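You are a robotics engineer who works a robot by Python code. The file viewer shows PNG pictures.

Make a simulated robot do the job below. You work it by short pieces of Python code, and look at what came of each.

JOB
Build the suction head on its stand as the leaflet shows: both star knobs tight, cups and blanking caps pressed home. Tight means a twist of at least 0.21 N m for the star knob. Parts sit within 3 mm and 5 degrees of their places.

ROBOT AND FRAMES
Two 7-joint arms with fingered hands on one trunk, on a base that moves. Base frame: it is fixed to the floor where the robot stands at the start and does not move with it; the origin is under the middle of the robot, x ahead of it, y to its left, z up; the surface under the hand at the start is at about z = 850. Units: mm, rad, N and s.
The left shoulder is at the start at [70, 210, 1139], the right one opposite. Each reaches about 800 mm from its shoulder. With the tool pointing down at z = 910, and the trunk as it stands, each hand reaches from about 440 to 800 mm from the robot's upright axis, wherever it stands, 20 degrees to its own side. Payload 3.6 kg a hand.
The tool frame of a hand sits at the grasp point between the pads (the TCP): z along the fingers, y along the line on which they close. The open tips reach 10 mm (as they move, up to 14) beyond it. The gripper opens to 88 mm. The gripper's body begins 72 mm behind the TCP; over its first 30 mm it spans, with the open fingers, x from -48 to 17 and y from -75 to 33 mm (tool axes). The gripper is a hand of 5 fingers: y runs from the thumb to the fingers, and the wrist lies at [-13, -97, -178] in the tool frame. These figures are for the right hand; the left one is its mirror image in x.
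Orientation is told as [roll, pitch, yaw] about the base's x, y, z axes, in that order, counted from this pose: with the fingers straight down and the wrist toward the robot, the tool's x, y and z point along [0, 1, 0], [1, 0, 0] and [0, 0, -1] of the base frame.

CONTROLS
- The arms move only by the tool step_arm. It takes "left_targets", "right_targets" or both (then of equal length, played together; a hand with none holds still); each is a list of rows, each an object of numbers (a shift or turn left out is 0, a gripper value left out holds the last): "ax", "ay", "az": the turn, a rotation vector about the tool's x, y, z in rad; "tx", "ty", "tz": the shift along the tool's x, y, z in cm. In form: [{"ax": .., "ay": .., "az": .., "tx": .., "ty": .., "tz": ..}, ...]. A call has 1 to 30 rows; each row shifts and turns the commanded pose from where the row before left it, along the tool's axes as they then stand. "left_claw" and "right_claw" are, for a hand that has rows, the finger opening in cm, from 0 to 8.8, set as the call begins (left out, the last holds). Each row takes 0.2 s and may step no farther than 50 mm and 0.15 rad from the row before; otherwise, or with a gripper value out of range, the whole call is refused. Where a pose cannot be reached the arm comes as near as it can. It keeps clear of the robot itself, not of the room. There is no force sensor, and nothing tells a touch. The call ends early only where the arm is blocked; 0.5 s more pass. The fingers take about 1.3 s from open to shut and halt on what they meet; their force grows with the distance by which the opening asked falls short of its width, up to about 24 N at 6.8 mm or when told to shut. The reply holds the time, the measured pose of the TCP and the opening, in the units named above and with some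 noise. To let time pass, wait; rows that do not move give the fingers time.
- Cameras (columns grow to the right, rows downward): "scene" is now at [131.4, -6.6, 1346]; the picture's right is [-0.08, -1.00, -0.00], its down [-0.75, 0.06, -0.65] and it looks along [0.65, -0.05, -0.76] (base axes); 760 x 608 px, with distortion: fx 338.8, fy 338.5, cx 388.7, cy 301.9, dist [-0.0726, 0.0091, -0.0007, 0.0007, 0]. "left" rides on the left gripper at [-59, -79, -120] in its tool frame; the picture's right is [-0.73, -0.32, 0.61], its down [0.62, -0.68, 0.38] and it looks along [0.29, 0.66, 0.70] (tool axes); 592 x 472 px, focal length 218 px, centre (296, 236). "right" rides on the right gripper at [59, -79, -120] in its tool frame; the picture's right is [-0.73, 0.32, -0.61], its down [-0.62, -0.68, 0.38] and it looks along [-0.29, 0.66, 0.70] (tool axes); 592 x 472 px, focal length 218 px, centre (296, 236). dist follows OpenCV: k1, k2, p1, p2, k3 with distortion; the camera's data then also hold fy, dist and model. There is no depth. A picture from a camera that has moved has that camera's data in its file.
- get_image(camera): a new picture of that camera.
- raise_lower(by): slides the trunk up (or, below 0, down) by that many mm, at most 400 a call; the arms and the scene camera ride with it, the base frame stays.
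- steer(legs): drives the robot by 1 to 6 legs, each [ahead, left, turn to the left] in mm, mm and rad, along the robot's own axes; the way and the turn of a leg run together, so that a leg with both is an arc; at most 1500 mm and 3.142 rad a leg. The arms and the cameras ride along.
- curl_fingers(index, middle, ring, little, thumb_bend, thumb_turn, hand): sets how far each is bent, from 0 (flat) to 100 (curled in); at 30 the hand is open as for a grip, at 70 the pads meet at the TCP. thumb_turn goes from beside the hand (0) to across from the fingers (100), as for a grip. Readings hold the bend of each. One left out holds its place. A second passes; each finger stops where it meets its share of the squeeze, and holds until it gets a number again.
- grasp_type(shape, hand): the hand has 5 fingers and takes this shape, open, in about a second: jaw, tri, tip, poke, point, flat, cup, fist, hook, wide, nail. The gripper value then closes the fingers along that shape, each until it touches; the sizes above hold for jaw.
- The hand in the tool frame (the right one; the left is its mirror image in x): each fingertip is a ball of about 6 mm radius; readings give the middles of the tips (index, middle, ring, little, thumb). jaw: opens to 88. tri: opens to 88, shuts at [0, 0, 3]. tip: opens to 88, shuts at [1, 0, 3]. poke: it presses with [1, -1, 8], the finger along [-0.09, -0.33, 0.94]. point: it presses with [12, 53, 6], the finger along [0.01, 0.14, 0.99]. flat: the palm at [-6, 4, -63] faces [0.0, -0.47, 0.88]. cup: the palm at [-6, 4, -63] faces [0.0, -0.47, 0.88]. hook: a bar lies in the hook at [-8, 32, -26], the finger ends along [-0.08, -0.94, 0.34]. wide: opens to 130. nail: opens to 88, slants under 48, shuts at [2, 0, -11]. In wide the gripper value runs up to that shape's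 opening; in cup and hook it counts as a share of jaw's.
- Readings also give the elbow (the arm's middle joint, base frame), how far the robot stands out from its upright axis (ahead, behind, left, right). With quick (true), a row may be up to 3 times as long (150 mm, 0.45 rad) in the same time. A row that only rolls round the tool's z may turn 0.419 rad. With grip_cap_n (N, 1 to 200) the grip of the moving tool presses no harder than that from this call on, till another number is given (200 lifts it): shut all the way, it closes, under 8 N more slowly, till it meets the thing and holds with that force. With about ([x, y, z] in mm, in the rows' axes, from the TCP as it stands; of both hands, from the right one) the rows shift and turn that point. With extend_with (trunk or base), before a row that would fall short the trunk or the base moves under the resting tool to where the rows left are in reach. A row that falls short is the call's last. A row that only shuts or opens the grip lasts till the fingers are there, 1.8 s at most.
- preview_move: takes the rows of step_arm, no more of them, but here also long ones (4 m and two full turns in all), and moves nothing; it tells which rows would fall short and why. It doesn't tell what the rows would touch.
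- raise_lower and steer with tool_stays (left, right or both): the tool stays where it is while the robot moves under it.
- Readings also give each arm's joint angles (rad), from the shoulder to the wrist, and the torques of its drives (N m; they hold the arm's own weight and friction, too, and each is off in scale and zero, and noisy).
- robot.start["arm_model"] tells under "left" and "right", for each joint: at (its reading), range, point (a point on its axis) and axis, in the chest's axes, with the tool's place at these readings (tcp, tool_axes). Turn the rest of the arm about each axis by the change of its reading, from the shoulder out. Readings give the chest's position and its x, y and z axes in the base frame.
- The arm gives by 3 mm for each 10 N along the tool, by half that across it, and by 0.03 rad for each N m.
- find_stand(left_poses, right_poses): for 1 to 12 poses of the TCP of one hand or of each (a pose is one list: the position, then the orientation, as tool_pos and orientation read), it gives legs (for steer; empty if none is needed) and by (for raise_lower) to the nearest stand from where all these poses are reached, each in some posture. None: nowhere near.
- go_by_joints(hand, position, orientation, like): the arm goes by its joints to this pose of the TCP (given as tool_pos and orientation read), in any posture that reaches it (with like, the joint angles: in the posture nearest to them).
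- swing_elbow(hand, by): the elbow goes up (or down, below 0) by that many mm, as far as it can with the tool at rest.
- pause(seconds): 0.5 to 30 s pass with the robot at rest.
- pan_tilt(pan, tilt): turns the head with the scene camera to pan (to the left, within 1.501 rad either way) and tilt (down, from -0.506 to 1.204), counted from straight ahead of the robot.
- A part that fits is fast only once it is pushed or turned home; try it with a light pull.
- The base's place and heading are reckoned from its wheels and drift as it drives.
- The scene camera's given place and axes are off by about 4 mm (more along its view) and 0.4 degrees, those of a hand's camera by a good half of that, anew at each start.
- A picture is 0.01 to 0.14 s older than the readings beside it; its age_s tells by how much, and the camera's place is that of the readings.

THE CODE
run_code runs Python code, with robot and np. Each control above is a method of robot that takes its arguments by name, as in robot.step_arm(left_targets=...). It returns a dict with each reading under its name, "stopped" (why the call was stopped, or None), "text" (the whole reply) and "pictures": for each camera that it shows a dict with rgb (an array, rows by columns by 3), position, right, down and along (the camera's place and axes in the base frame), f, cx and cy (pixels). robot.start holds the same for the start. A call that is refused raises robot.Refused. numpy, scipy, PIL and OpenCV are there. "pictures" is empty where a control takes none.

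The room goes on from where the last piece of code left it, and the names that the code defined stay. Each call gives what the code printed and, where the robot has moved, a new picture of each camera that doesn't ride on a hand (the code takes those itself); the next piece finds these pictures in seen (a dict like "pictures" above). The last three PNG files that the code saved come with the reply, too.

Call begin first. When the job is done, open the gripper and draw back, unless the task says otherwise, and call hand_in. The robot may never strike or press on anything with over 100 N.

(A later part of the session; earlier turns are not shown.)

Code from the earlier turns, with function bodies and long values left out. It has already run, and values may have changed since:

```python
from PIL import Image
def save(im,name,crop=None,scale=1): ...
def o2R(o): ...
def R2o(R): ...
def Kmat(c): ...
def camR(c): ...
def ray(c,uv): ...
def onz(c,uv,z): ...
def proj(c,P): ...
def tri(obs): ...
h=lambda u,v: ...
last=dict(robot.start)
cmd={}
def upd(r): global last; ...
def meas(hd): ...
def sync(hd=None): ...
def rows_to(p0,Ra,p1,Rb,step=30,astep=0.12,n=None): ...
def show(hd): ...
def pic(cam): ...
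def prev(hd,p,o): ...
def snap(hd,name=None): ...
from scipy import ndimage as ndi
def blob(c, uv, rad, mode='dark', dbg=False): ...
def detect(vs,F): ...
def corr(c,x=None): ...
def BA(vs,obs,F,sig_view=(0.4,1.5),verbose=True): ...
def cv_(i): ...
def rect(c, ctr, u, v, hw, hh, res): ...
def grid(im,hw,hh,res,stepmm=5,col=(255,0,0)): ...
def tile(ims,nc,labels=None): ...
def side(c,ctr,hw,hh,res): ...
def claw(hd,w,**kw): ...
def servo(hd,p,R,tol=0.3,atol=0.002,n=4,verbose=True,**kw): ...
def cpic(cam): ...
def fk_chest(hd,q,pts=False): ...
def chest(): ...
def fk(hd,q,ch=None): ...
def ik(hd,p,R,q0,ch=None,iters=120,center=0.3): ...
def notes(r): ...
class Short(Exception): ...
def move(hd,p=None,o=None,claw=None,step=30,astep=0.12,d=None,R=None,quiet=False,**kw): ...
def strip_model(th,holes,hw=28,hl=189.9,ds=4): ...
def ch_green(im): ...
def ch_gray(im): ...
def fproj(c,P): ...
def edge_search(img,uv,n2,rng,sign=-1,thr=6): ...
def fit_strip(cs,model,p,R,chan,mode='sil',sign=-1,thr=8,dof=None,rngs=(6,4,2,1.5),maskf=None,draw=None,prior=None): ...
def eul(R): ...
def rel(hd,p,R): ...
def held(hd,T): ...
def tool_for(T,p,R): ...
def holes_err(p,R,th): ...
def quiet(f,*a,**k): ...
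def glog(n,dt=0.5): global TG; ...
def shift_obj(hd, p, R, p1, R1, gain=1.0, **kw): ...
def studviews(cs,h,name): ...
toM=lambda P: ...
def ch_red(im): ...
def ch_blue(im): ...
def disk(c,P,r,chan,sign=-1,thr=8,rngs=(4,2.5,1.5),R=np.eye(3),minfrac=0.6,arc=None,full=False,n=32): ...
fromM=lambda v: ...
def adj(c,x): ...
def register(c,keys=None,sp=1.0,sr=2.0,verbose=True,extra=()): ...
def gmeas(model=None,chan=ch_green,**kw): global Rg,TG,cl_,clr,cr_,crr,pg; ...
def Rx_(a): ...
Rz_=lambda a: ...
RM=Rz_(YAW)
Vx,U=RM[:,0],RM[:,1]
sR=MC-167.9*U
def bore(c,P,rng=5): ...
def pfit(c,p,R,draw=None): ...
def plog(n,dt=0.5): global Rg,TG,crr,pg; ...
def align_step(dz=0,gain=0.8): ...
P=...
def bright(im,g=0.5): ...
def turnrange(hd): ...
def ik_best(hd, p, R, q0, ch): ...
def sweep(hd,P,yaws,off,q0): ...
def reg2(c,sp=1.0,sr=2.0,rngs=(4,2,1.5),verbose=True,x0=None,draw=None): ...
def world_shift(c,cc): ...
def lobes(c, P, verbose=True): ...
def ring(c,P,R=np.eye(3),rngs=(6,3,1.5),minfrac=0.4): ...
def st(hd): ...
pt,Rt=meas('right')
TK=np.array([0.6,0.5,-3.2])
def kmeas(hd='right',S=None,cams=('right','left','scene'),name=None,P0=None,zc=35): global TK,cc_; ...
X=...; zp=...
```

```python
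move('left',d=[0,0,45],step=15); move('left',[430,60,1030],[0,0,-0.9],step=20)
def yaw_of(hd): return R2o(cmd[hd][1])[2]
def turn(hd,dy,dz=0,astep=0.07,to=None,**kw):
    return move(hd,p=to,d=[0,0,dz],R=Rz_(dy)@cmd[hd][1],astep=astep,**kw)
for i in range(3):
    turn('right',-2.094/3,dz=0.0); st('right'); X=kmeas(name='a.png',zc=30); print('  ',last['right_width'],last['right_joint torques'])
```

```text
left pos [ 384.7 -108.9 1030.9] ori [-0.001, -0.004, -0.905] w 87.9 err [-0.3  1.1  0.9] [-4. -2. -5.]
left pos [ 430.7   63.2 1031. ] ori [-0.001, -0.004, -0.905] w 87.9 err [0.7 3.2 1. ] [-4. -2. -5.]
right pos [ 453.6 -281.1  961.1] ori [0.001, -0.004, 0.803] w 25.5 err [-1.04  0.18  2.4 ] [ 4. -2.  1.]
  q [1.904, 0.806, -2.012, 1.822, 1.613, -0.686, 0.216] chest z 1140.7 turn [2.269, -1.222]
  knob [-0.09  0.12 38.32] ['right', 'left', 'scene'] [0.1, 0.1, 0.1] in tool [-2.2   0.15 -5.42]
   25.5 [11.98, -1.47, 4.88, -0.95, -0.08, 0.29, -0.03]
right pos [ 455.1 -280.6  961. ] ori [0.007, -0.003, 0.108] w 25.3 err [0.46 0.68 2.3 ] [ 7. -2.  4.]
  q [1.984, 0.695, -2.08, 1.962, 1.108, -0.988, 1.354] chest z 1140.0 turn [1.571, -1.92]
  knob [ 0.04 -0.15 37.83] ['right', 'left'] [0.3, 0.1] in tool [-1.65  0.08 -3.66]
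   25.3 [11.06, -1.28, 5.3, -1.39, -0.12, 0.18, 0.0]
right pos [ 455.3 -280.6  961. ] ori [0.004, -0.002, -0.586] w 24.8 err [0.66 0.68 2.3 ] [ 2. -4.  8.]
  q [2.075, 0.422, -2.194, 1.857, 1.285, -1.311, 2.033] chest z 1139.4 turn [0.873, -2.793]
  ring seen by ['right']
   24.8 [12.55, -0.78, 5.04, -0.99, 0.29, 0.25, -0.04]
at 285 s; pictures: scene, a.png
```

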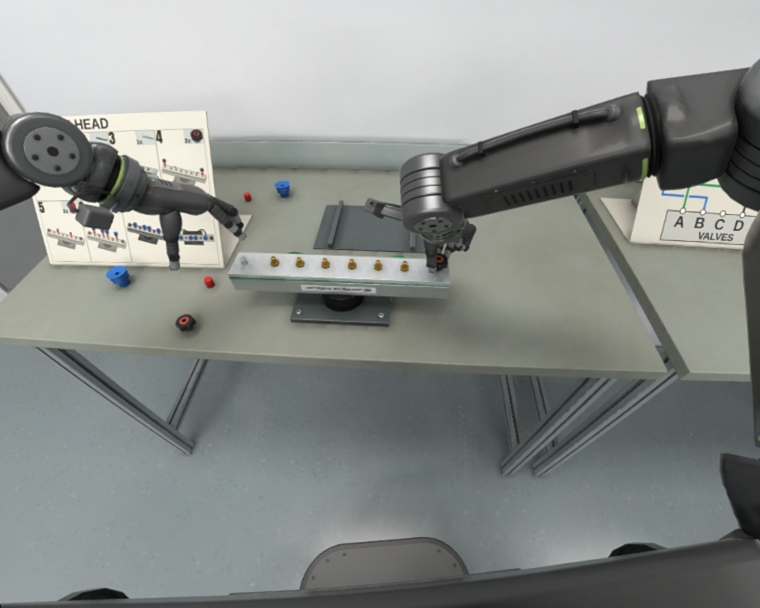

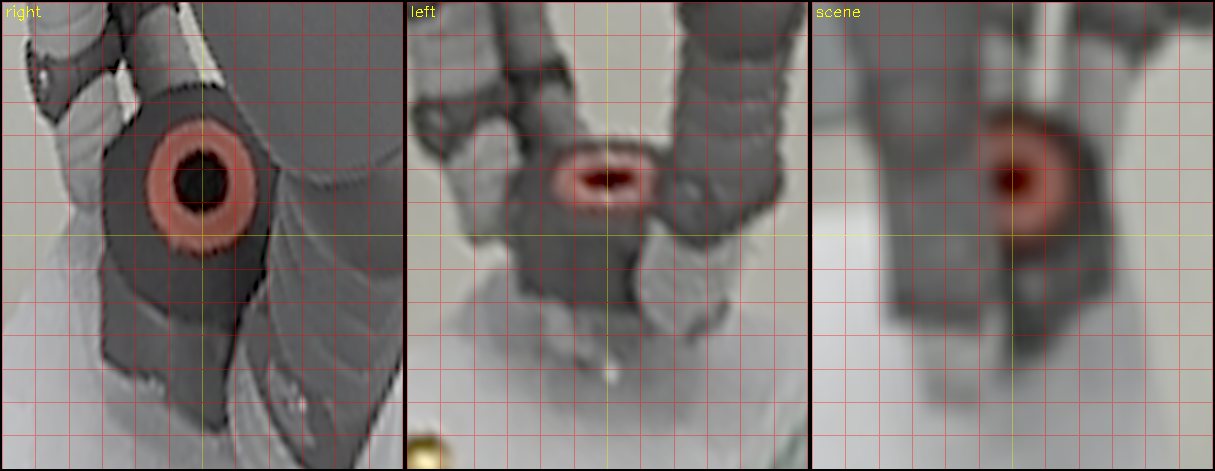

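```python
def kz(S,z0,cams):
    global cc_
    cc_={k:reg2(cpic(k),sp=1.5,verbose=False) for k in cams}; out={}
    for k,c in cc_.items():
        d=ring(c,S+[0,0,z0],rngs=(4,2,1.5))
        if d is not None and d[3]>0.6 and abs(d[2]-8.1)<0.8:
            o,v=ray(c,d[0]); t=((S-o)[:2]@v[:2])/(v[:2]@v[:2]); out[k]=round(float(o[2]+t*v[2]-S[2]),2)
    return out
def kviews(S,name,zc=30):
    ims=[grid(bright(side(c,S+[0,0,zc],30,35,0.15)[0],0.6),30,35,0.15) for c in cc_.values()]
    Image.fromarray(tile(ims,3,list(cc_))).save(name)
move('right',d=[0,0,2.0],step=1)
claw('right',48); upd(robot.pause(seconds=0.3))
print(kz(sR,37.8,('right','left','scene')))
turn('right',2.094,astep=0.1); st('right')
print(kz(sR,37.8,('right','left','scene'))); kviews(sR,'a.png')
c=cpic('right'); pt,Rt=meas('right'); P=sR+[0,0,37.8]-cc_['right']['dx'][:3]; print('knob in tool',Rt.T@(P-pt)); lobes(cc_['right'],sR+[0,0,37.8]); print(np.degrees(yaw_of('right'))-90)
```

```text
right pos [ 455.2 -280.9  961.3] ori [0.002, 0.001, -0.588] w 24.8 err [0.56 0.38 0.6 ] [ 2. -0.  6.]
Traceback (most recent call last):
  File "code70", line 14, in <module>
    claw('right',48); upd(robot.pause(seconds=0.3))
                          ~~~~~~~~~~~^^^^^^^^^^^^^
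Refused: 0.3 is not a number from 0.5 to 30
at 287 s; pictures: scene
```

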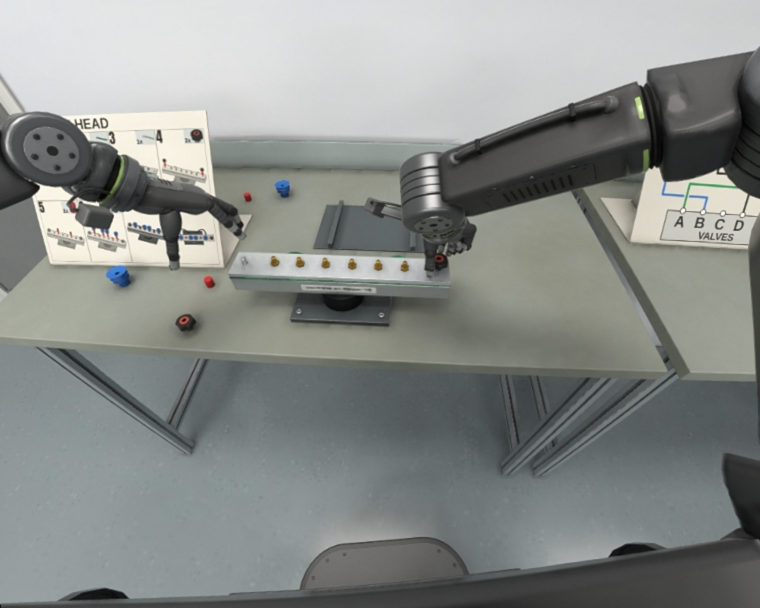

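```python
def wait(t=0.5): upd(robot.pause(seconds=t))
wait(); print(last['right_width'])
print(kz(sR,37.8,('right','left','scene')))
turn('right',2.094,astep=0.1); st('right')
print(kz(sR,37.8,('right','left','scene'))); kviews(sR,'a.png')
pt,Rt=meas('right'); P=sR+[0,0,37.8]-cc_['right']['dx'][:3]; print('knob in tool',Rt.T@(P-pt)); lobes(cc_['right'],sR+[0,0,37.8]); print(np.degrees(yaw_of('right'))-90)
```

```text
48.2
{'right': 38.32, 'left': 37.91}
right pos [ 453.1 -279.3  961.3] ori [0.003, 0.0, 1.503] w 48.2 err [-1.54  1.98  0.6 ] [0. 3. 3.]
  q [1.721, 0.738, -1.803, 1.506, 2.199, -1.007, -0.93] chest z 1143.3 turn [2.967, -0.524]
{'right': 37.75, 'scene': 37.93}
knob in tool [-1.85 -1.88 -4.87]
 lobes at deg 29.7 amp 0.11 n 54
-4.056330730376544
at 293 s; pictures: scene, a.png
```

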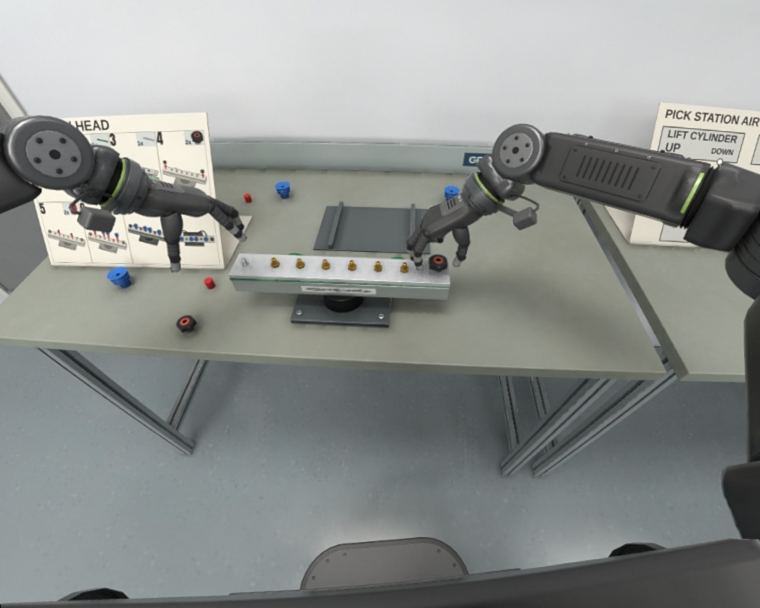

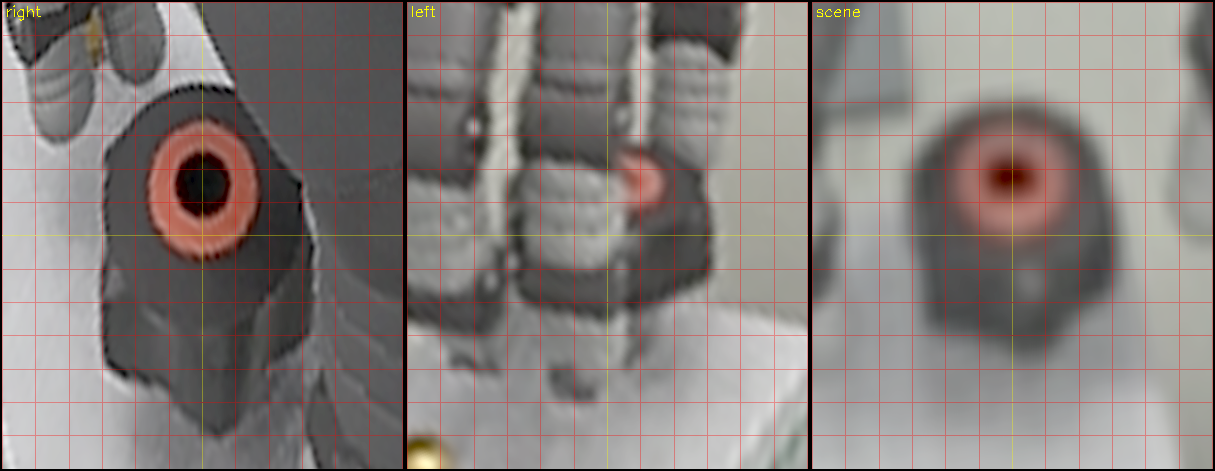

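```python
def lobes2(c,P,verbose=False):
    img=ch_gray(c['rgb']); v=(np.array(P)-c['position'])[:2]; a0=np.arctan2(-v[1],-v[0])
    a=a0+np.radians(np.arange(-64,65,2)); rr=np.arange(11.5,19,0.1)
    Pw=np.array(P)+[0,0,-13.3]+rr[None,:,None]*np.stack([np.cos(a),np.sin(a),0*a],1)[:,None,:]
    uv=fproj(c,Pw.reshape(-1,3)); pr=ndi.map_coordinates(img,[uv[:,1],uv[:,0]],order=1).reshape(len(a),-1)
    g=ndi.gaussian_filter1d(pr,4,axis=1,order=1); r=rr[g.argmax(1)]; ok=(g.max(1)>1.5)&(pr[:,-8:].mean(1)>75)
    A=np.stack([np.ones_like(a),np.cos(a-a0)-0.8,np.sin(a-a0),np.cos(6*a),np.sin(6*a)],1)
    if ok.sum()<15: return None
    x=np.linalg.lstsq(np.vstack([A[ok],np.eye(5)[1:3]*1.0]),np.concatenate([r[ok],np.zeros(2)]),rcond=None)[0]
    ph=np.arctan2(x[4],x[3])/6
    if verbose: print(' lobes2 deg',round(np.degrees(ph),1),'amp',round(np.hypot(x[3],x[4]),2),'r',round(x[0],1),'n',ok.sum())
    return ph
lobes2(cc_['right'],sR+[0,0,37.8],True)
wrap60=lambda a:(a+np.pi/6)%(np.pi/3)-np.pi/6
KZ={'right':37.85}
cmd_xy={'right':cmd['right'][0][:2]+[0,-0.6]}
def report(hd,S,cams,tag):
    z=kz(S,KZ[hd],cams)
    if z: KZ[hd]=float(np.mean(list(z.values())))
    ph=lobes2(cc_[hd],S+[0,0,KZ[hd]]); pt,Rt=meas(hd); y=R2o(Rt)[2]
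    off=Rt.T@(S+[0,0,KZ[hd]]-cc_[hd]['dx'][:3]-pt)
    rel_=None if ph is None else wrap60(ph+np.pi/6-y)
    print(tag,'yaw %.3f'%y,'z',z,'flat-hand deg',None if ph is None else round(np.degrees(rel_),1),'in tool',off,'w',last[hd+'_width'],'tq',last[hd+'_joint torques'])
    return rel_,off
def stroke(hd,S,y0,y1,cap=15,cams=('right','left','scene'),back=True,pre=0.08):
    if back:
        claw(hd,48); wait()
        turn(hd,y0+pre-yaw_of(hd),astep=0.1,quiet=True)
    else: turn(hd,pre,quiet=True)
    zt=S[2]+KZ[hd]-4.3+ZOFF[hd]
    turn(hd,y0-yaw_of(hd),astep=0.04,to=[*cmd_xy[hd],zt],quiet=True)
    report(hd,S,cams,' open ')
    claw(hd,0,grip_cap_n=cap); wait()
    turn(hd,y1-y0,dz=(y1-y0)/6.283*1.25-0.3,quiet=True)
    return report(hd,S,cams,' end  ')
ZOFF={'right':-1.0}
stroke('right',sR,1.5,1.5-2.094,back=False)
for i in range(2): stroke('right',sR,1.5,1.5-2.094)
kviews(sR,'a.png')
```

```text
lobes2 deg -5.1 amp 1.54 r 14.0 n 37
 open  yaw 1.502 z {'right': 37.65, 'scene': 37.88} flat-hand deg -1.5 in tool [-1.37  0.67 -5.14] w 48.2 tq [14.94, 0.55, 6.45, -1.14, 0.41, 0.24, -0.04]
 end   yaw -0.594 z {'right': 37.46, 'left': 37.36} flat-hand deg -0.8 in tool [ 2.75  0.83 -4.25] w 21.9 tq [14.04, -0.08, 5.04, -1.57, 0.19, -0.39, -0.08]
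 open  yaw 1.500 z {'right': 37.14, 'scene': 37.3} flat-hand deg -0.6 in tool [-1.37  0.82 -2.66] w 48.1 tq [15.06, 0.69, 6.22, -0.56, 0.27, 0.4, -0.06]
 end   yaw -0.594 z {'right': 37.46, 'left': 37.47} flat-hand deg -2.0 in tool [ 0.43 -0.2  -5.03] w 23.7 tq [14.74, 0.65, 4.54, -2.46, -0.2, -0.56, -0.08]
 open  yaw 1.503 z {'right': 36.68, 'scene': 37.31} flat-hand deg 0.2 in tool [-1.44 -1.44 -2.7 ] w 48.6 tq [15.24, 0.65, 6.32, -0.6, 0.28, 0.4, -0.02]
 end   yaw -0.594 z {'right': 37.12} flat-hand deg -0.8 in tool [-0.91  0.06 -2.94] w 23.2 tq [14.68, 0.7, 4.38, -2.06, -0.02, -0.73, -0.1]
at 337 s; pictures: scene, a.png
```

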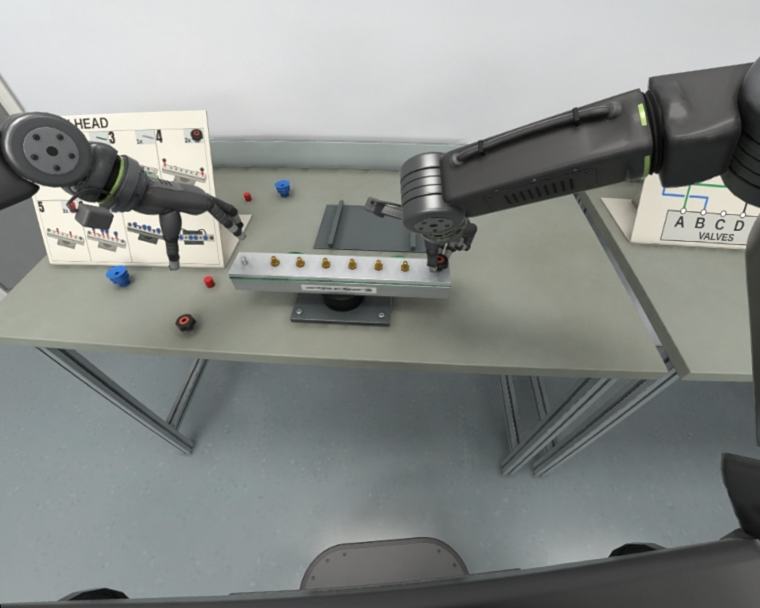

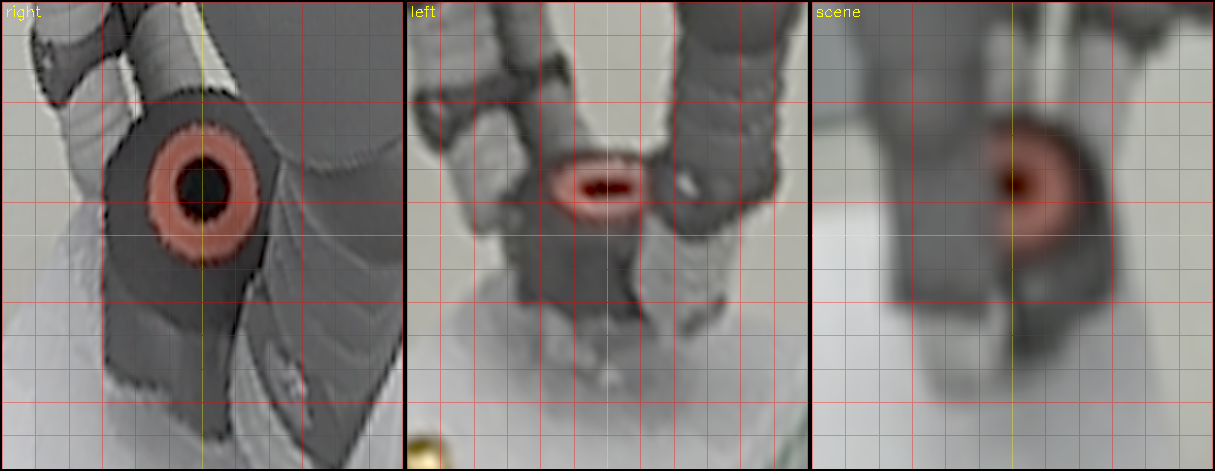

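```python
for i in range(6):
    r_,off=stroke('right',sR,1.5,1.5-2.094,cap=12)
    if r_ is None or abs(np.degrees(r_))>7 or KZ['right']<34.0: break
kviews(sR,'a.png')
```

```text
open  yaw 1.498 z {'right': 36.35, 'scene': 37.01} flat-hand deg 0.9 in tool [-2.2  -0.16 -3.31] w 48.4 tq [15.09, 0.71, 6.31, -0.5, 0.28, 0.41, -0.05]
 end   yaw -0.602 z {'right': 36.76, 'left': 36.06} flat-hand deg 1.8 in tool [-0.1   2.26 -0.19] w 25.9 tq [14.38, 0.33, 4.77, -1.79, -0.07, -0.62, -0.11]
 open  yaw 1.496 z {'right': 35.57, 'scene': 36.14} flat-hand deg 2.8 in tool [-0.59  1.39 -1.61] w 47.4 tq [14.88, 0.46, 6.26, -0.63, 0.28, 0.38, -0.01]
 end   yaw -0.597 z {'right': 36.49, 'left': 35.81} flat-hand deg 5.3 in tool [ 2.2  -0.3  -2.37] w 24.1 tq [14.44, 0.62, 4.59, -2.16, -0.04, -0.57, -0.12]
 open  yaw 1.494 z {'right': 35.37, 'scene': 35.72} flat-hand deg 5.1 in tool [ 1.25 -0.04 -0.14] w 48.2 tq [14.77, 0.51, 6.44, -0.43, 0.26, 0.4, -0.04]
 end   yaw -0.602 z {'right': 35.83, 'left': 35.62} flat-hand deg 4.3 in tool [-0.66  0.33 -0.08] w 24.9 tq [14.32, 0.45, 4.71, -2.15, 0.03, -0.52, -0.11]
 open  yaw 1.499 z {'right': 35.04, 'scene': 35.31} flat-hand deg 4.3 in tool [-1.81 -0.64  1.61] w 48.0 tq [14.27, -0.32, 6.43, -1.13, 0.35, 0.35, -0.09]
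 end   yaw -0.601 z {'right': 35.41, 'left': 34.9} flat-hand deg 7.0 in tool [-0.    1.36  0.72] w 24.7 tq [14.35, 1.21, 4.06, -2.2, -0.1, -0.87, -0.11]
 open  yaw 1.494 z {'right': 34.59, 'scene': 35.18} flat-hand deg 7.4 in tool [-1.01  0.9   1.21] w 47.6 tq [15.04, 0.69, 6.15, -0.61, 0.26, 0.41, -0.05]
 end   yaw -0.600 z {'right': 35.07, 'left': 34.8} flat-hand deg 7.5 in tool [0.69 0.03 0.72] w 23.1 tq [14.81, -0.43, 6.26, -2.6, -0.43, 0.31, 0.05]
at 422 s; pictures: scene, a.png
```

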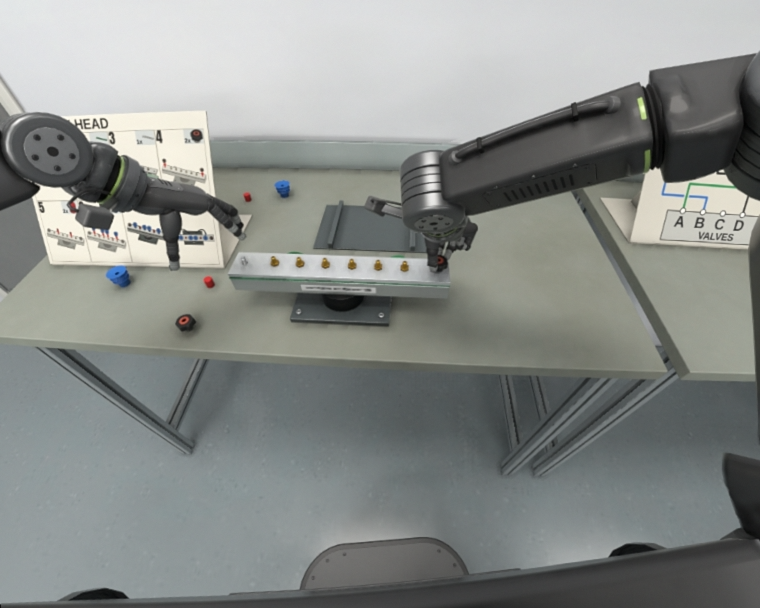

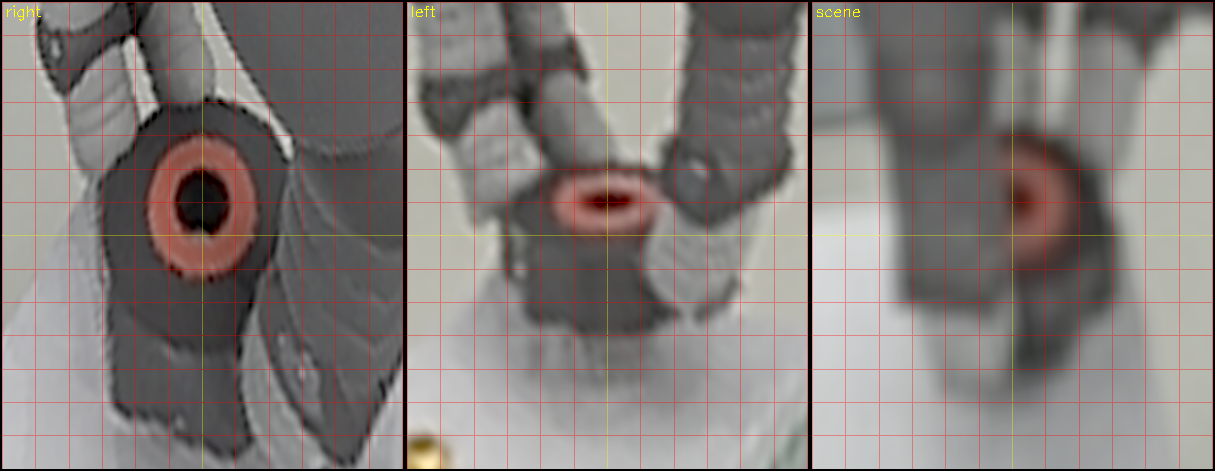

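```python
show('right')
ODO={'right':np.array([0.5,0.7,-0.9]),'left':np.array([-0.2,0.7,-1.0])}   # odometry minus world
def goto_meas(hd,p,R,step=1.5,astep=0.04):
    pm,Rm=meas(hd); pc,Rc=cmd[hd]
    move(hd,pc+(np.array(p)-pm),R=R@Rm.T@Rc,step=step,astep=astep,quiet=True)
def regrip(hd,S,y0,cap,cams=('right','left','scene'),pre=0.12,depth=4.3):
    claw(hd,48); wait()
    turn(hd,y0+pre-yaw_of(hd),astep=0.1,quiet=True)
    turn(hd,-pre/2,astep=0.04,quiet=True)
    rel_,off=quiet(report,hd,S,cams,'')
    y=R2o(meas(hd)[1])[2]
    if rel_ is not None: y0=y0+wrap60(y+rel_-y0)
    goto_meas(hd,S+ODO[hd]+[0,0,KZ[hd]-depth],o2R([0,0,y0]))
    report(hd,S,cams,' open ')
    claw(hd,0,grip_cap_n=cap); wait()
    return y0
def screw(hd,S,dy,n=1,cams=('right','left','scene'),lim=12,astep=0.07):
    r0=None
    for i in range(n):
        turn(hd,dy/n,dz=dy/n/6.283*1.25,quiet=True,astep=astep)
        r_,off=report(hd,S,cams,' turn ')
        if r_ is None or abs(np.degrees(r_))>lim: return False
    return True
for i in range(3):
    y0=regrip('right',sR,1.5,14)
    if not screw('right',sR,-2.094,n=2 if KZ['right']>34.2 else 4): break
kviews(sR,'a.png'); show('right')
```

```text
right pos [ 454.6 -282.6  963. ] ori [0.001, -0.001, -0.6] w 23.1 err [-0.04 -0.72  5.46] [ 0. -1. -6.]
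 open  yaw 1.614 z {'right': 34.41, 'scene': 34.79} flat-hand deg 1.4 in tool [ 0.01 -1.34 -5.13] w 47.6 tq [15.39, 0.8, 6.57, -0.47, 0.38, 0.19, -0.06]
 turn  yaw 0.569 z {'right': 34.45, 'left': 34.55, 'scene': 34.64} flat-hand deg 0.3 in tool [ 0.97 -0.39 -5.47] w 24.1 tq [13.14, -0.72, 6.09, -2.39, -0.2, 0.1, -0.07]
 turn  yaw -0.480 z {'right': 34.32, 'left': 33.78} flat-hand deg -0.5 in tool [ 0.59 -0.88 -4.57] w 24.6 tq [14.18, -0.28, 5.23, -1.64, 0.08, -0.19, -0.06]
 open  yaw 1.555 z {'right': 33.89, 'scene': 34.16} flat-hand deg 1.3 in tool [-0.58 -0.16 -6.41] w 47.7 tq [14.88, 0.46, 6.59, -0.79, 0.34, 0.28, -0.06]
 turn  yaw 1.030 z {'right': 34.58, 'left': 34.11, 'scene': 34.13} flat-hand deg 2.0 in tool [-1.12 -1.37 -5.97] w 23.0 tq [15.43, 0.23, 6.56, -2.9, -0.43, 0.81, -0.07]
 turn  yaw 0.510 z {'right': 34.16, 'left': 33.93, 'scene': 34.29} flat-hand deg 8.3 in tool [-0.83 -1.05 -4.33] w 23.0 tq [14.57, -0.84, 6.17, -2.05, -0.42, 0.15, -0.05]
 turn  yaw -0.015 z {'right': 34.05, 'left': 34.33} flat-hand deg 6.2 in tool [-1.16 -2.52 -4.11] w 22.6 tq [13.99, -0.36, 5.84, -1.19, -0.19, -0.02, -0.04]
 turn  yaw -0.544 z {'right': 34.11} flat-hand deg 2.7 in tool [-2.27 -1.84 -2.78] w 22.6 tq [13.8, -0.65, 5.89, -1.27, 0.19, 0.24, -0.04]
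 open  yaw 1.737 z {'right': 34.02, 'scene': 34.17} flat-hand deg -0.5 in tool [-1.57  0.48 -5.45] w 48.8 tq [14.95, 0.95, 6.21, -0.45, 0.35, 0.28, 0.0]
 turn  yaw 1.212 z {'right': 33.55, 'scene': 33.62} flat-hand deg -14.6 in tool [-0.84  0.52 -5.41] w 24.9 tq [15.13, 0.96, 6.35, -1.42, 0.03, 0.39, -0.01]
right pos [ 453.8 -282.   956.8] ori [-0.006, 0.001, 1.212] w 24.9 err [-2.08  0.22  7.78] [-1.  2. -4.]
at 473 s; pictures: scene, a.png
```

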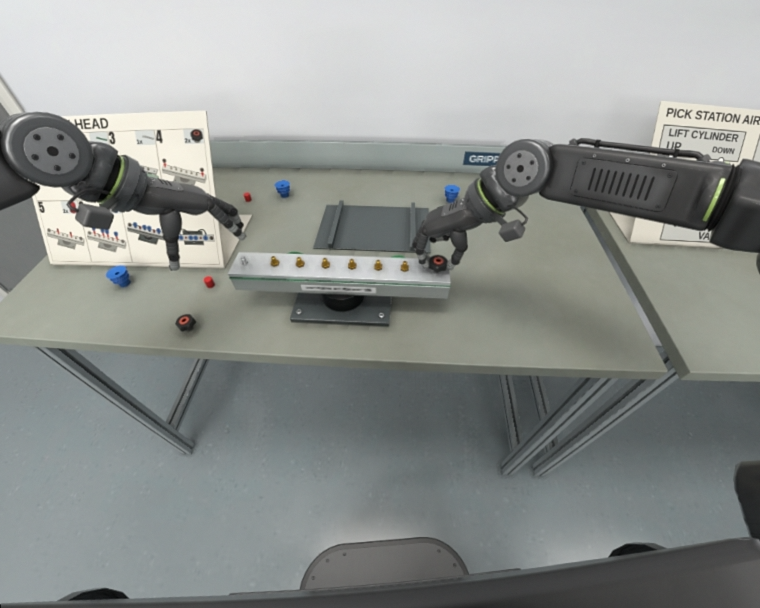

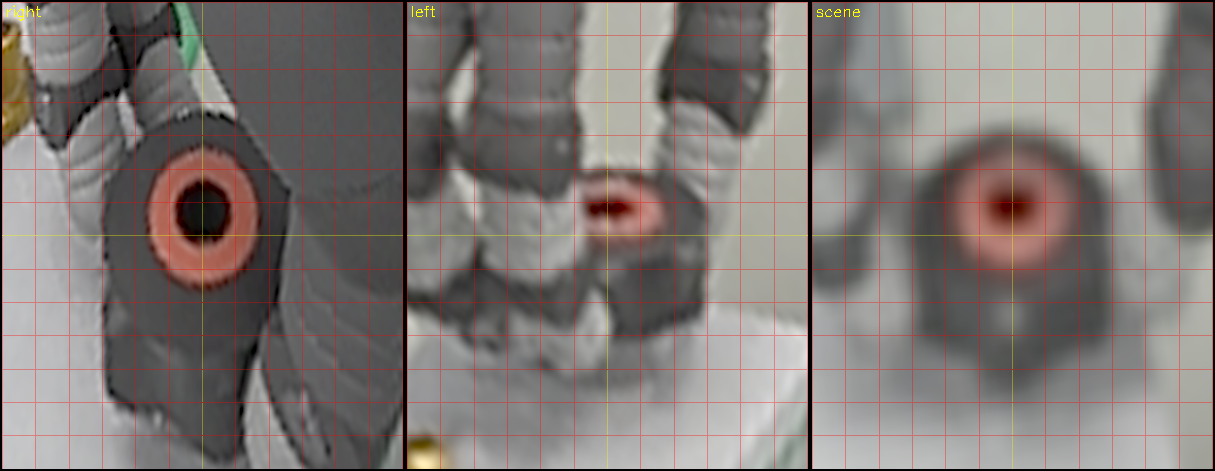

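```python
def lobes2(c,P,verbose=False,dbg=None):
    img=ch_gray(c['rgb']); v=(np.array(P)-c['position'])[:2]; a0=np.arctan2(-v[1],-v[0])
    a=a0+np.radians(np.arange(-60,41,2)); rr=np.arange(11.5,19,0.1)
    Pw=np.array(P)+[0,0,-13.3]+rr[None,:,None]*np.stack([np.cos(a),np.sin(a),0*a],1)[:,None,:]
    uv=fproj(c,Pw.reshape(-1,3)); pr=ndi.map_coordinates(img,[uv[:,1],uv[:,0]],order=1).reshape(len(a),-1)
    g=ndi.gaussian_filter1d(np.log(pr+10),4,axis=1,order=1); r=rr[g.argmax(1)]; ok=(g.max(1)>0.02)
    if ok.sum()<15: return None
    best=None
    for ph in np.radians(np.arange(-30,30,1.0)):
        res=r[ok]-1.5*np.cos(6*(a[ok]-ph)); res=res-np.median(res); cost=np.minimum(np.abs(res),1.0).mean()
        if best is None or cost<best[0]: best=(cost,ph)
    if verbose: print(' lobes2',np.degrees(best[1]).round(1),'cost',round(best[0],2),ok.sum(),r.round(1))
    return best[1] if best[0]<0.6 else None
ph=lobes2(cc_['right'],sR+[0,0,33.7],True); print(np.degrees(wrap60(ph+np.pi/6-1.212)))
screw('right',sR,-1.571,n=3)
kviews(sR,'a.png')
```

```text
lobes2 -18.0 cost 0.31 48 [15.5 15.7 15.8 16.  15.9 15.6 15.5 15.3 15.1 14.8 14.7 14.5 14.1 13.7 13.7 12.8 12.6 12.6 12.7 12.7 12.7 12.7 12.8 12.9 14.3 14.  14.1 14.3 14.4 14.6 14.8
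 15.  15.3 15.6 15.6 15.6 15.7 15.7 15.5 15.4 15.3 14.4 12.9 12.6 12.2 12.  11.9 11.8 13.  12.5 18.5]
2.5575152301442263
 turn  yaw 0.687 z {'right': 33.71, 'left': 33.62, 'scene': 33.84} flat-hand deg 1.6 in tool [-1.98  0.34 -4.72] w 23.2 tq [14.45, -0.67, 6.23, -2.39, -0.38, 0.25, -0.09]
 turn  yaw 0.164 z {'right': 33.66, 'left': 33.32} flat-hand deg 1.6 in tool [-1.32 -0.21 -4.48] w 23.2 tq [13.7, -0.25, 6.2, -2.19, -0.6, -0.14, -0.06]
 turn  yaw -0.357 z {'right': 33.77, 'left': 32.86} flat-hand deg -0.5 in tool [-1.21  0.35 -4.3 ] w 23.9 tq [14.83, -0.16, 5.78, -2.09, -0.31, -0.13, -0.02]
at 480 s; pictures: scene, a.png
```

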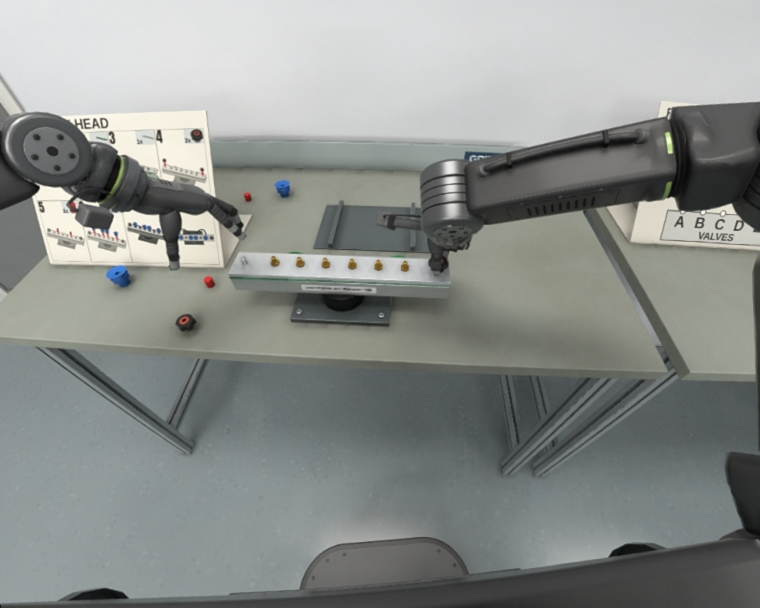

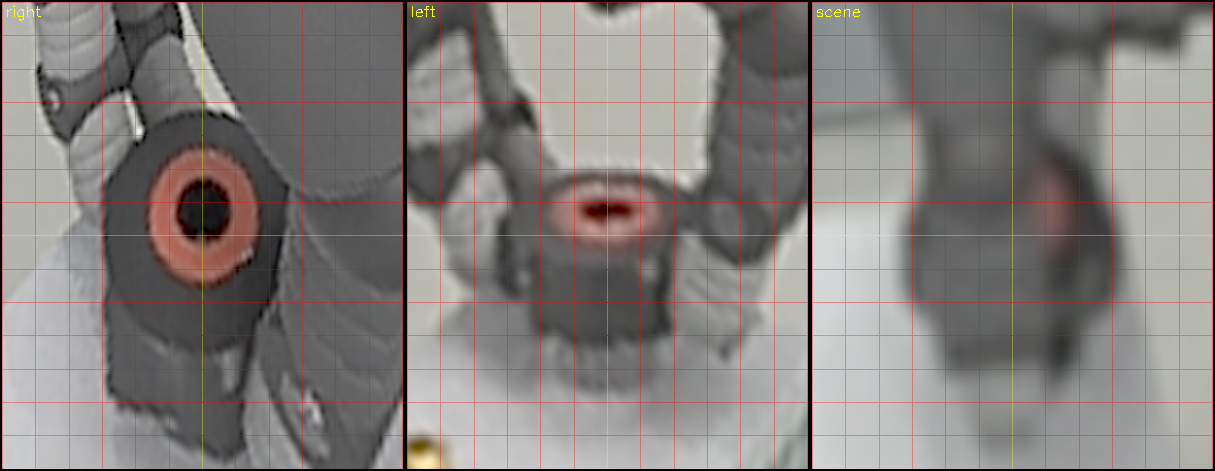

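```python
for i in range(3):
    y0=regrip('right',sR,1.5,20)
    if not screw('right',sR,-2.094,n=4,astep=0.05): break
kviews(sR,'a.png'); show('right'); print(last['right_fingertips'])
```

```text
open  yaw 1.793 z {'right': 33.01, 'scene': 33.48} flat-hand deg -0.7 in tool [ 2.03 -0.46 -6.47] w 47.8 tq [15.16, 0.05, 6.36, -0.93, 0.45, 0.12, -0.09]
 turn  yaw 1.275 z {'right': 33.28, 'scene': 33.65} flat-hand deg 1.9 in tool [ 1.07 -2.33 -4.33] w 21.3 tq [15.02, 1.19, 6.4, -1.02, 0.05, 0.38, -0.05]
 turn  yaw 0.755 z {'right': 33.34, 'left': 33.38, 'scene': 33.61} flat-hand deg 3.7 in tool [ 0.53 -2.18 -5.76] w 21.2 tq [14.53, -1.04, 6.93, -1.98, -0.14, 0.65, -0.07]
 turn  yaw 0.228 z {'right': 33.5, 'left': 32.94, 'scene': 33.79} flat-hand deg 7.9 in tool [-1.05 -1.41 -5.47] w 20.6 tq [14.25, -0.36, 6.16, -2.18, -0.43, 0.06, 0.01]
 turn  yaw -0.288 z {'right': 33.42} flat-hand deg 15.5 in tool [-1.79 -0.49 -6.35] w 20.1 tq [14.13, -0.82, 6.65, -2.2, -0.43, 0.21, 0.13]
right pos [ 456.2 -280.6  955.5] ori [-0.007, 0.007, -0.288] w 20.1 err [-0.52  0.93  6.55] [4. 2. 4.]
[[7.5, 15.8, 4.6], [-8.1, 17.2, 2.1], [-19.9, -3.5, -55.6], [-31.1, -4.8, -58.7], [-1.2, -20.0, 1.8]]
at 502 s; pictures: scene, a.png
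```

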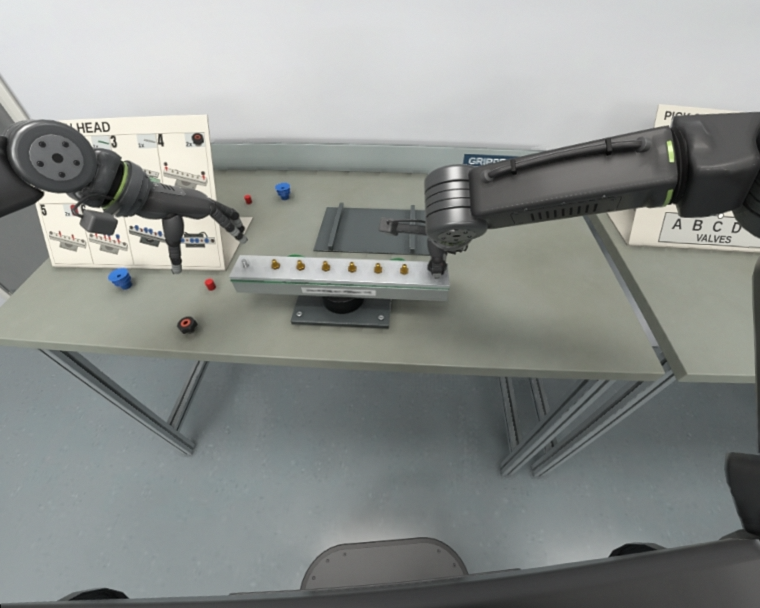

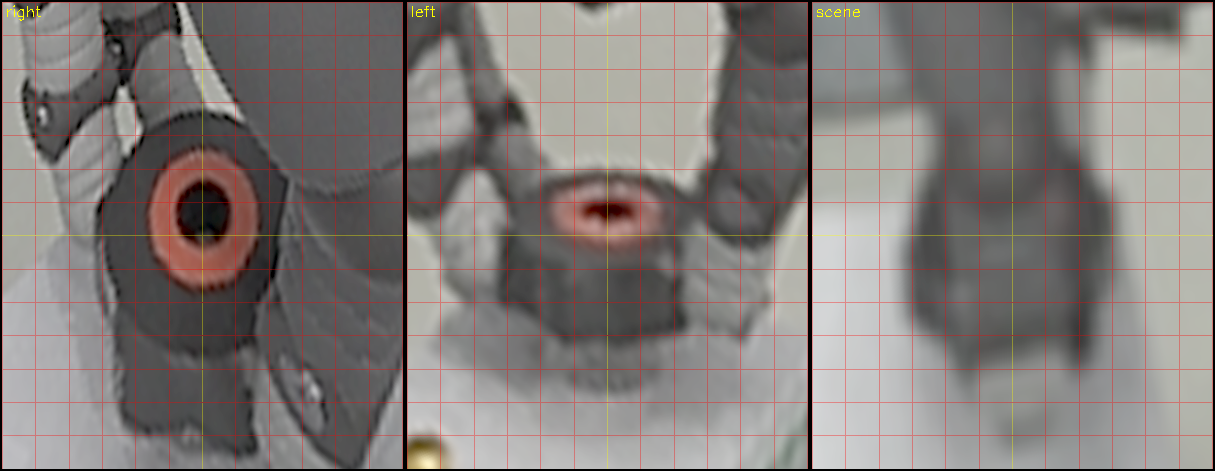

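```python
def tq(hd,n=5):
    T=[]
    for i in range(n): wait(); T.append(last[hd+'_joint torques'])
    return np.array(T)
SIG=np.array([0.5,0.5,0.3,0.4,0.12,0.1,0.03])
def wrench(hd,dt,P=None):
    p,R,J=fk(hd,last[hd+'_joint angles']); P=p if P is None else P
    A=np.array([np.concatenate([np.cross(a,(P-o)/1000),a]) for o,a in J])
    reg=np.diag(1/np.array([8,8,8,0.15,0.15,1.0]))
    M=np.vstack([A/SIG[:,None],reg]); x=np.linalg.lstsq(M,np.concatenate([dt/SIG,np.zeros(6)]),rcond=None)[0]
    return x,np.sqrt(np.diag(np.linalg.inv(M.T@M)))
T1=tq('right'); report('right',sR,('right','left'),' held ')
claw('right',48); T0=tq('right'); report('right',sR,('right','left'),' open ')
print(T1,T0.mean(0),T0.std(0),sep='\n'); print(wrench('right',T1.mean(0)-T0.mean(0)))
```

```text
held  yaw -0.288 z {'right': 33.46, 'left': 32.82} flat-hand deg 10.5 in tool [-1.94 -0.55 -5.81] w 19.8 tq [13.89, -0.56, 6.31, -1.55, -0.25, 0.25, 0.19]
 open  yaw -0.298 z {'right': 33.36, 'left': 32.75} flat-hand deg 15.1 in tool [-1.01 -1.11 -5.02] w 47.1 tq [13.92, -0.13, 5.76, -1.74, -0.39, -0.02, -0.03]
[[14.12  0.04  6.24 -1.73 -0.29  0.18  0.13]
 [13.91 -0.33  6.41 -1.64 -0.26  0.24  0.18]
 [14.03 -0.61  6.35 -1.57 -0.26  0.23  0.15]
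 [14.   -0.47  6.29 -1.51 -0.25  0.23  0.17]
 [13.89 -0.56  6.31 -1.55 -0.25  0.25  0.19]]
[13.8  -0.03  5.72 -1.77 -0.41 -0.02 -0.04]
[0.08 0.12 0.05 0.1  0.02 0.01 0.02]
(array([-0.38,  1.73,  0.48,  0.02,  0.01, -0.19]), array([0.99, 0.75, 0.87, 0.13, 0.14, 0.08]))
at 509 s; pictures: scene
```

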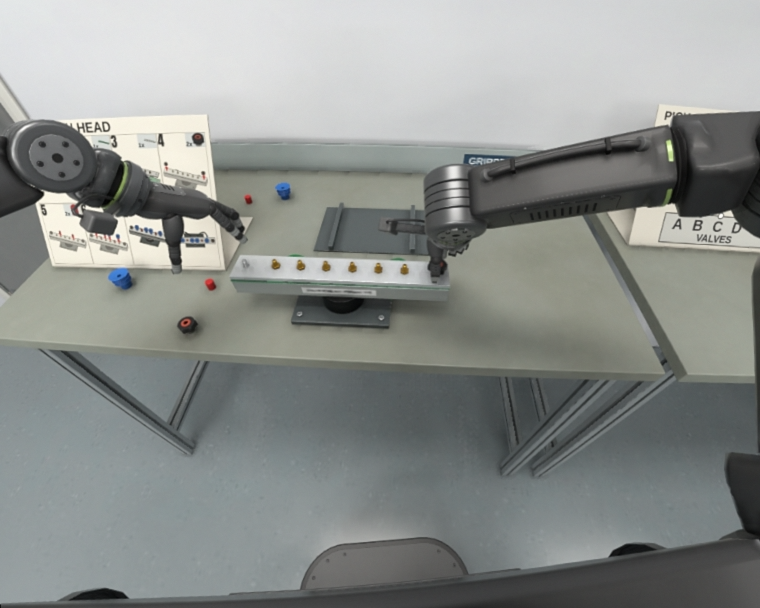

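```python
def tighten(hd,S,base7,sgn,cams,target=0.40,n=12,dy=0.1,lim=24):
    for i in range(n):
        turn(hd,-dy,quiet=True,astep=0.035)
        T=tq(hd,2).mean(0); rel_,off=quiet(report,hd,S,cams,'')
        y=R2o(meas(hd)[1])[2]; m=sgn*(T[6]-base7)/0.797
        print('yaw %.3f'%y,'lag',None if rel_ is None else round(np.degrees(rel_),1),'knob deg',None if rel_ is None else round(np.degrees(y+rel_),1),'twist %.2f'%m,T,'w',last[hd+'_width'],off)
        if m>target or (rel_ is not None and abs(np.degrees(rel_))>lim): break
    return m
y0=regrip('right',sR,1.1,200); T=tq('right',3); print(y0,T.mean(0))
tighten('right',sR,-0.04,1,('right','left'))
kviews(sR,'a.png')
```

```text
open  yaw 0.840 z {'right': 33.43, 'left': 33.21, 'scene': 33.49} flat-hand deg 6.9 in tool [-0.27  0.78 -4.46] w 47.1 tq [13.91, -1.15, 6.05, -1.69, -0.06, 0.47, -0.02]
0.8377580409572781 [13.11 -0.93  6.11 -0.54  0.26  0.17 -0.04]
yaw 0.738 lag 11.7 knob deg 54.0 twist 0.04 [13.41 -0.43  6.04 -1.23  0.14  0.15 -0.01] w 20.7 [-0.59  2.49 -4.24]
yaw 0.642 lag 14.2 knob deg 51.0 twist 0.19 [13.09 -0.42  5.85 -0.5   0.29  0.15  0.11] w 19.9 [ 1.84  0.03 -4.38]
yaw 0.544 lag 12.8 knob deg 44.0 twist 0.29 [13.05 -1.06  6.12 -0.21  0.48  0.23  0.19] w 20.2 [-0.22 -0.56 -4.93]
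yaw 0.443 lag 13.6 knob deg 39.0 twist 0.34 [13.27 -1.35  6.39 -0.68  0.27  0.42  0.23] w 19.8 [ 0.91  1.13 -4.61]
yaw 0.341 lag 15.5 knob deg 35.0 twist 0.33 [12.13 -1.31  5.66 -0.56  0.32  0.28  0.23] w 19.8 [ 1.07  1.23 -5.59]
yaw 0.244 lag 15.0 knob deg 29.0 twist 0.36 [12.91 -0.96  6.12 -0.9   0.18  0.21  0.24] w 19.8 [ 0.38  1.11 -5.57]
yaw 0.147 lag 16.6 knob deg 25.0 twist 0.38 [12.72 -1.27  6.   -0.3   0.39  0.31  0.26] w 20.2 [ 1.41  2.63 -1.85]
yaw 0.048 lag 17.2 knob deg 20.0 twist 0.37 [13.07 -0.91  6.02 -0.78  0.24  0.16  0.26] w 20.0 [ 0.75  1.27 -2.76]
yaw -0.050 lag 17.9 knob deg 15.0 twist 0.41 [13.37 -0.82  6.3  -0.92  0.17  0.18  0.29] w 20.0 [ 0.76  1.14 -1.86]
at 539 s; pictures: scene, a.png
```

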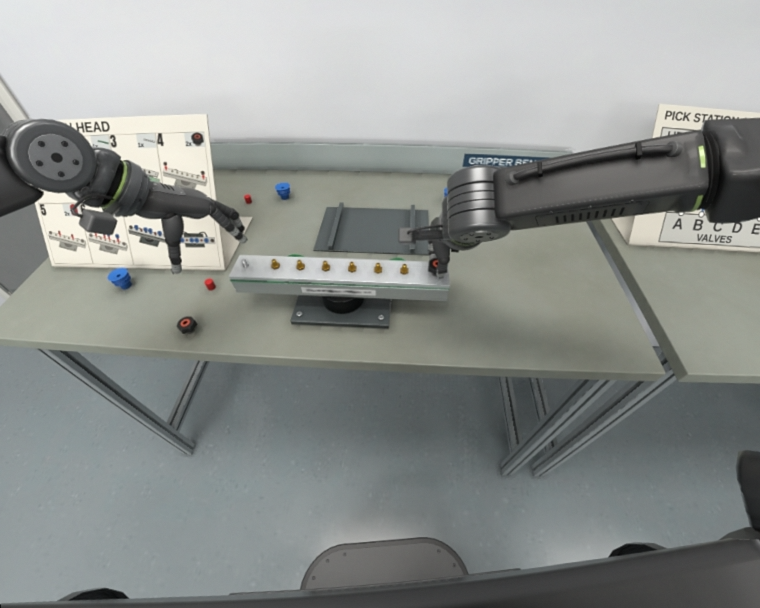

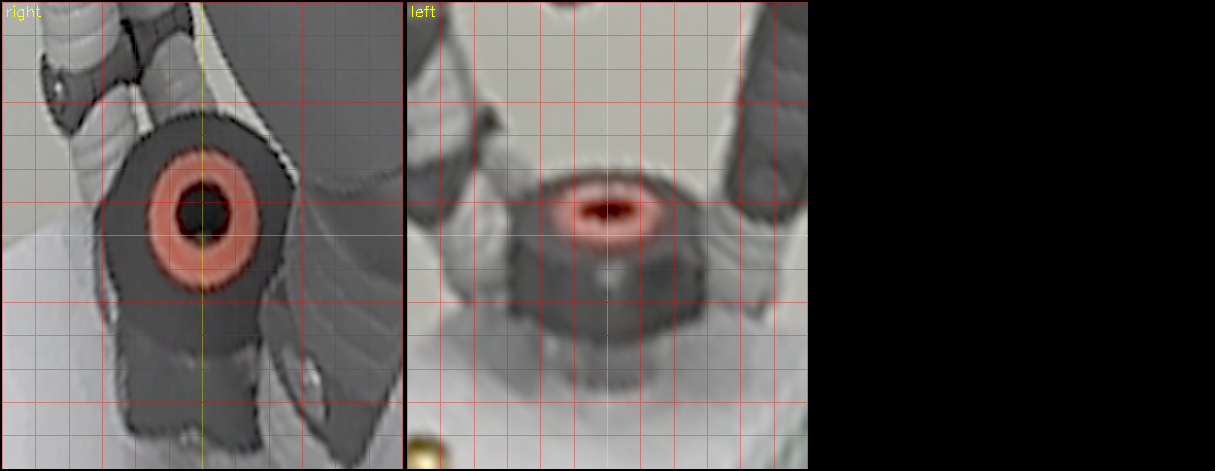

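```python
T1=tq('right',3); claw('right',48); T0=tq('right',4); report('right',sR,('right','left'),' open ')
print(T1.mean(0),T0.mean(0),sep='\n'); print(wrench('right',T1.mean(0)-T0.mean(0)))
move('right',d=[0,0,60],step=6)
sync('right'); move('right',[440,-380,1040],[0,0,0.3],step=15,astep=0.08)
crr=reg2(cpic('right'),sp=1.5); save(crr,'a.png',scale=2)
```

```text
open  yaw -0.063 z {'right': 33.3, 'left': 33.1} flat-hand deg 19.6 in tool [ 1.21  1.56 -3.13] w 48.2 tq [13.47, -0.34, 5.86, -1.67, -0.35, 0.09, -0.07]
[13.36 -0.8   6.25 -0.9   0.15  0.21  0.29]
[13.44 -0.29  5.83 -1.69 -0.37  0.1  -0.06]
(array([-2.48,  1.85,  0.68, -0.  , -0.  , -0.41]), array([1.05, 0.78, 0.92, 0.13, 0.14, 0.08]))
right pos [ 453.6 -283.6 1017.9] ori [-0.007, 0.006, -0.063] w 48.2 err [-1.27 -0.56  9.04] [-4.  6. -5.]
right pos [ 440.2 -378.6 1038.3] ori [0.003, 0.004, 0.296] w 48.2 err [ 0.2  1.4 -1.7] [ 2.  5. -4.]
 reg right edges 167 0.08 ['sFL', 'sFR', 'n1', 'n2', 'n3', 'n4', 'n5'] [0.1 0.3 0.6 0.5 0.4 0.3 0.3] [-1.91 -0.22 -0.27  0.07  0.41 -0.06]
at 549 s; pictures: scene, a.png
```

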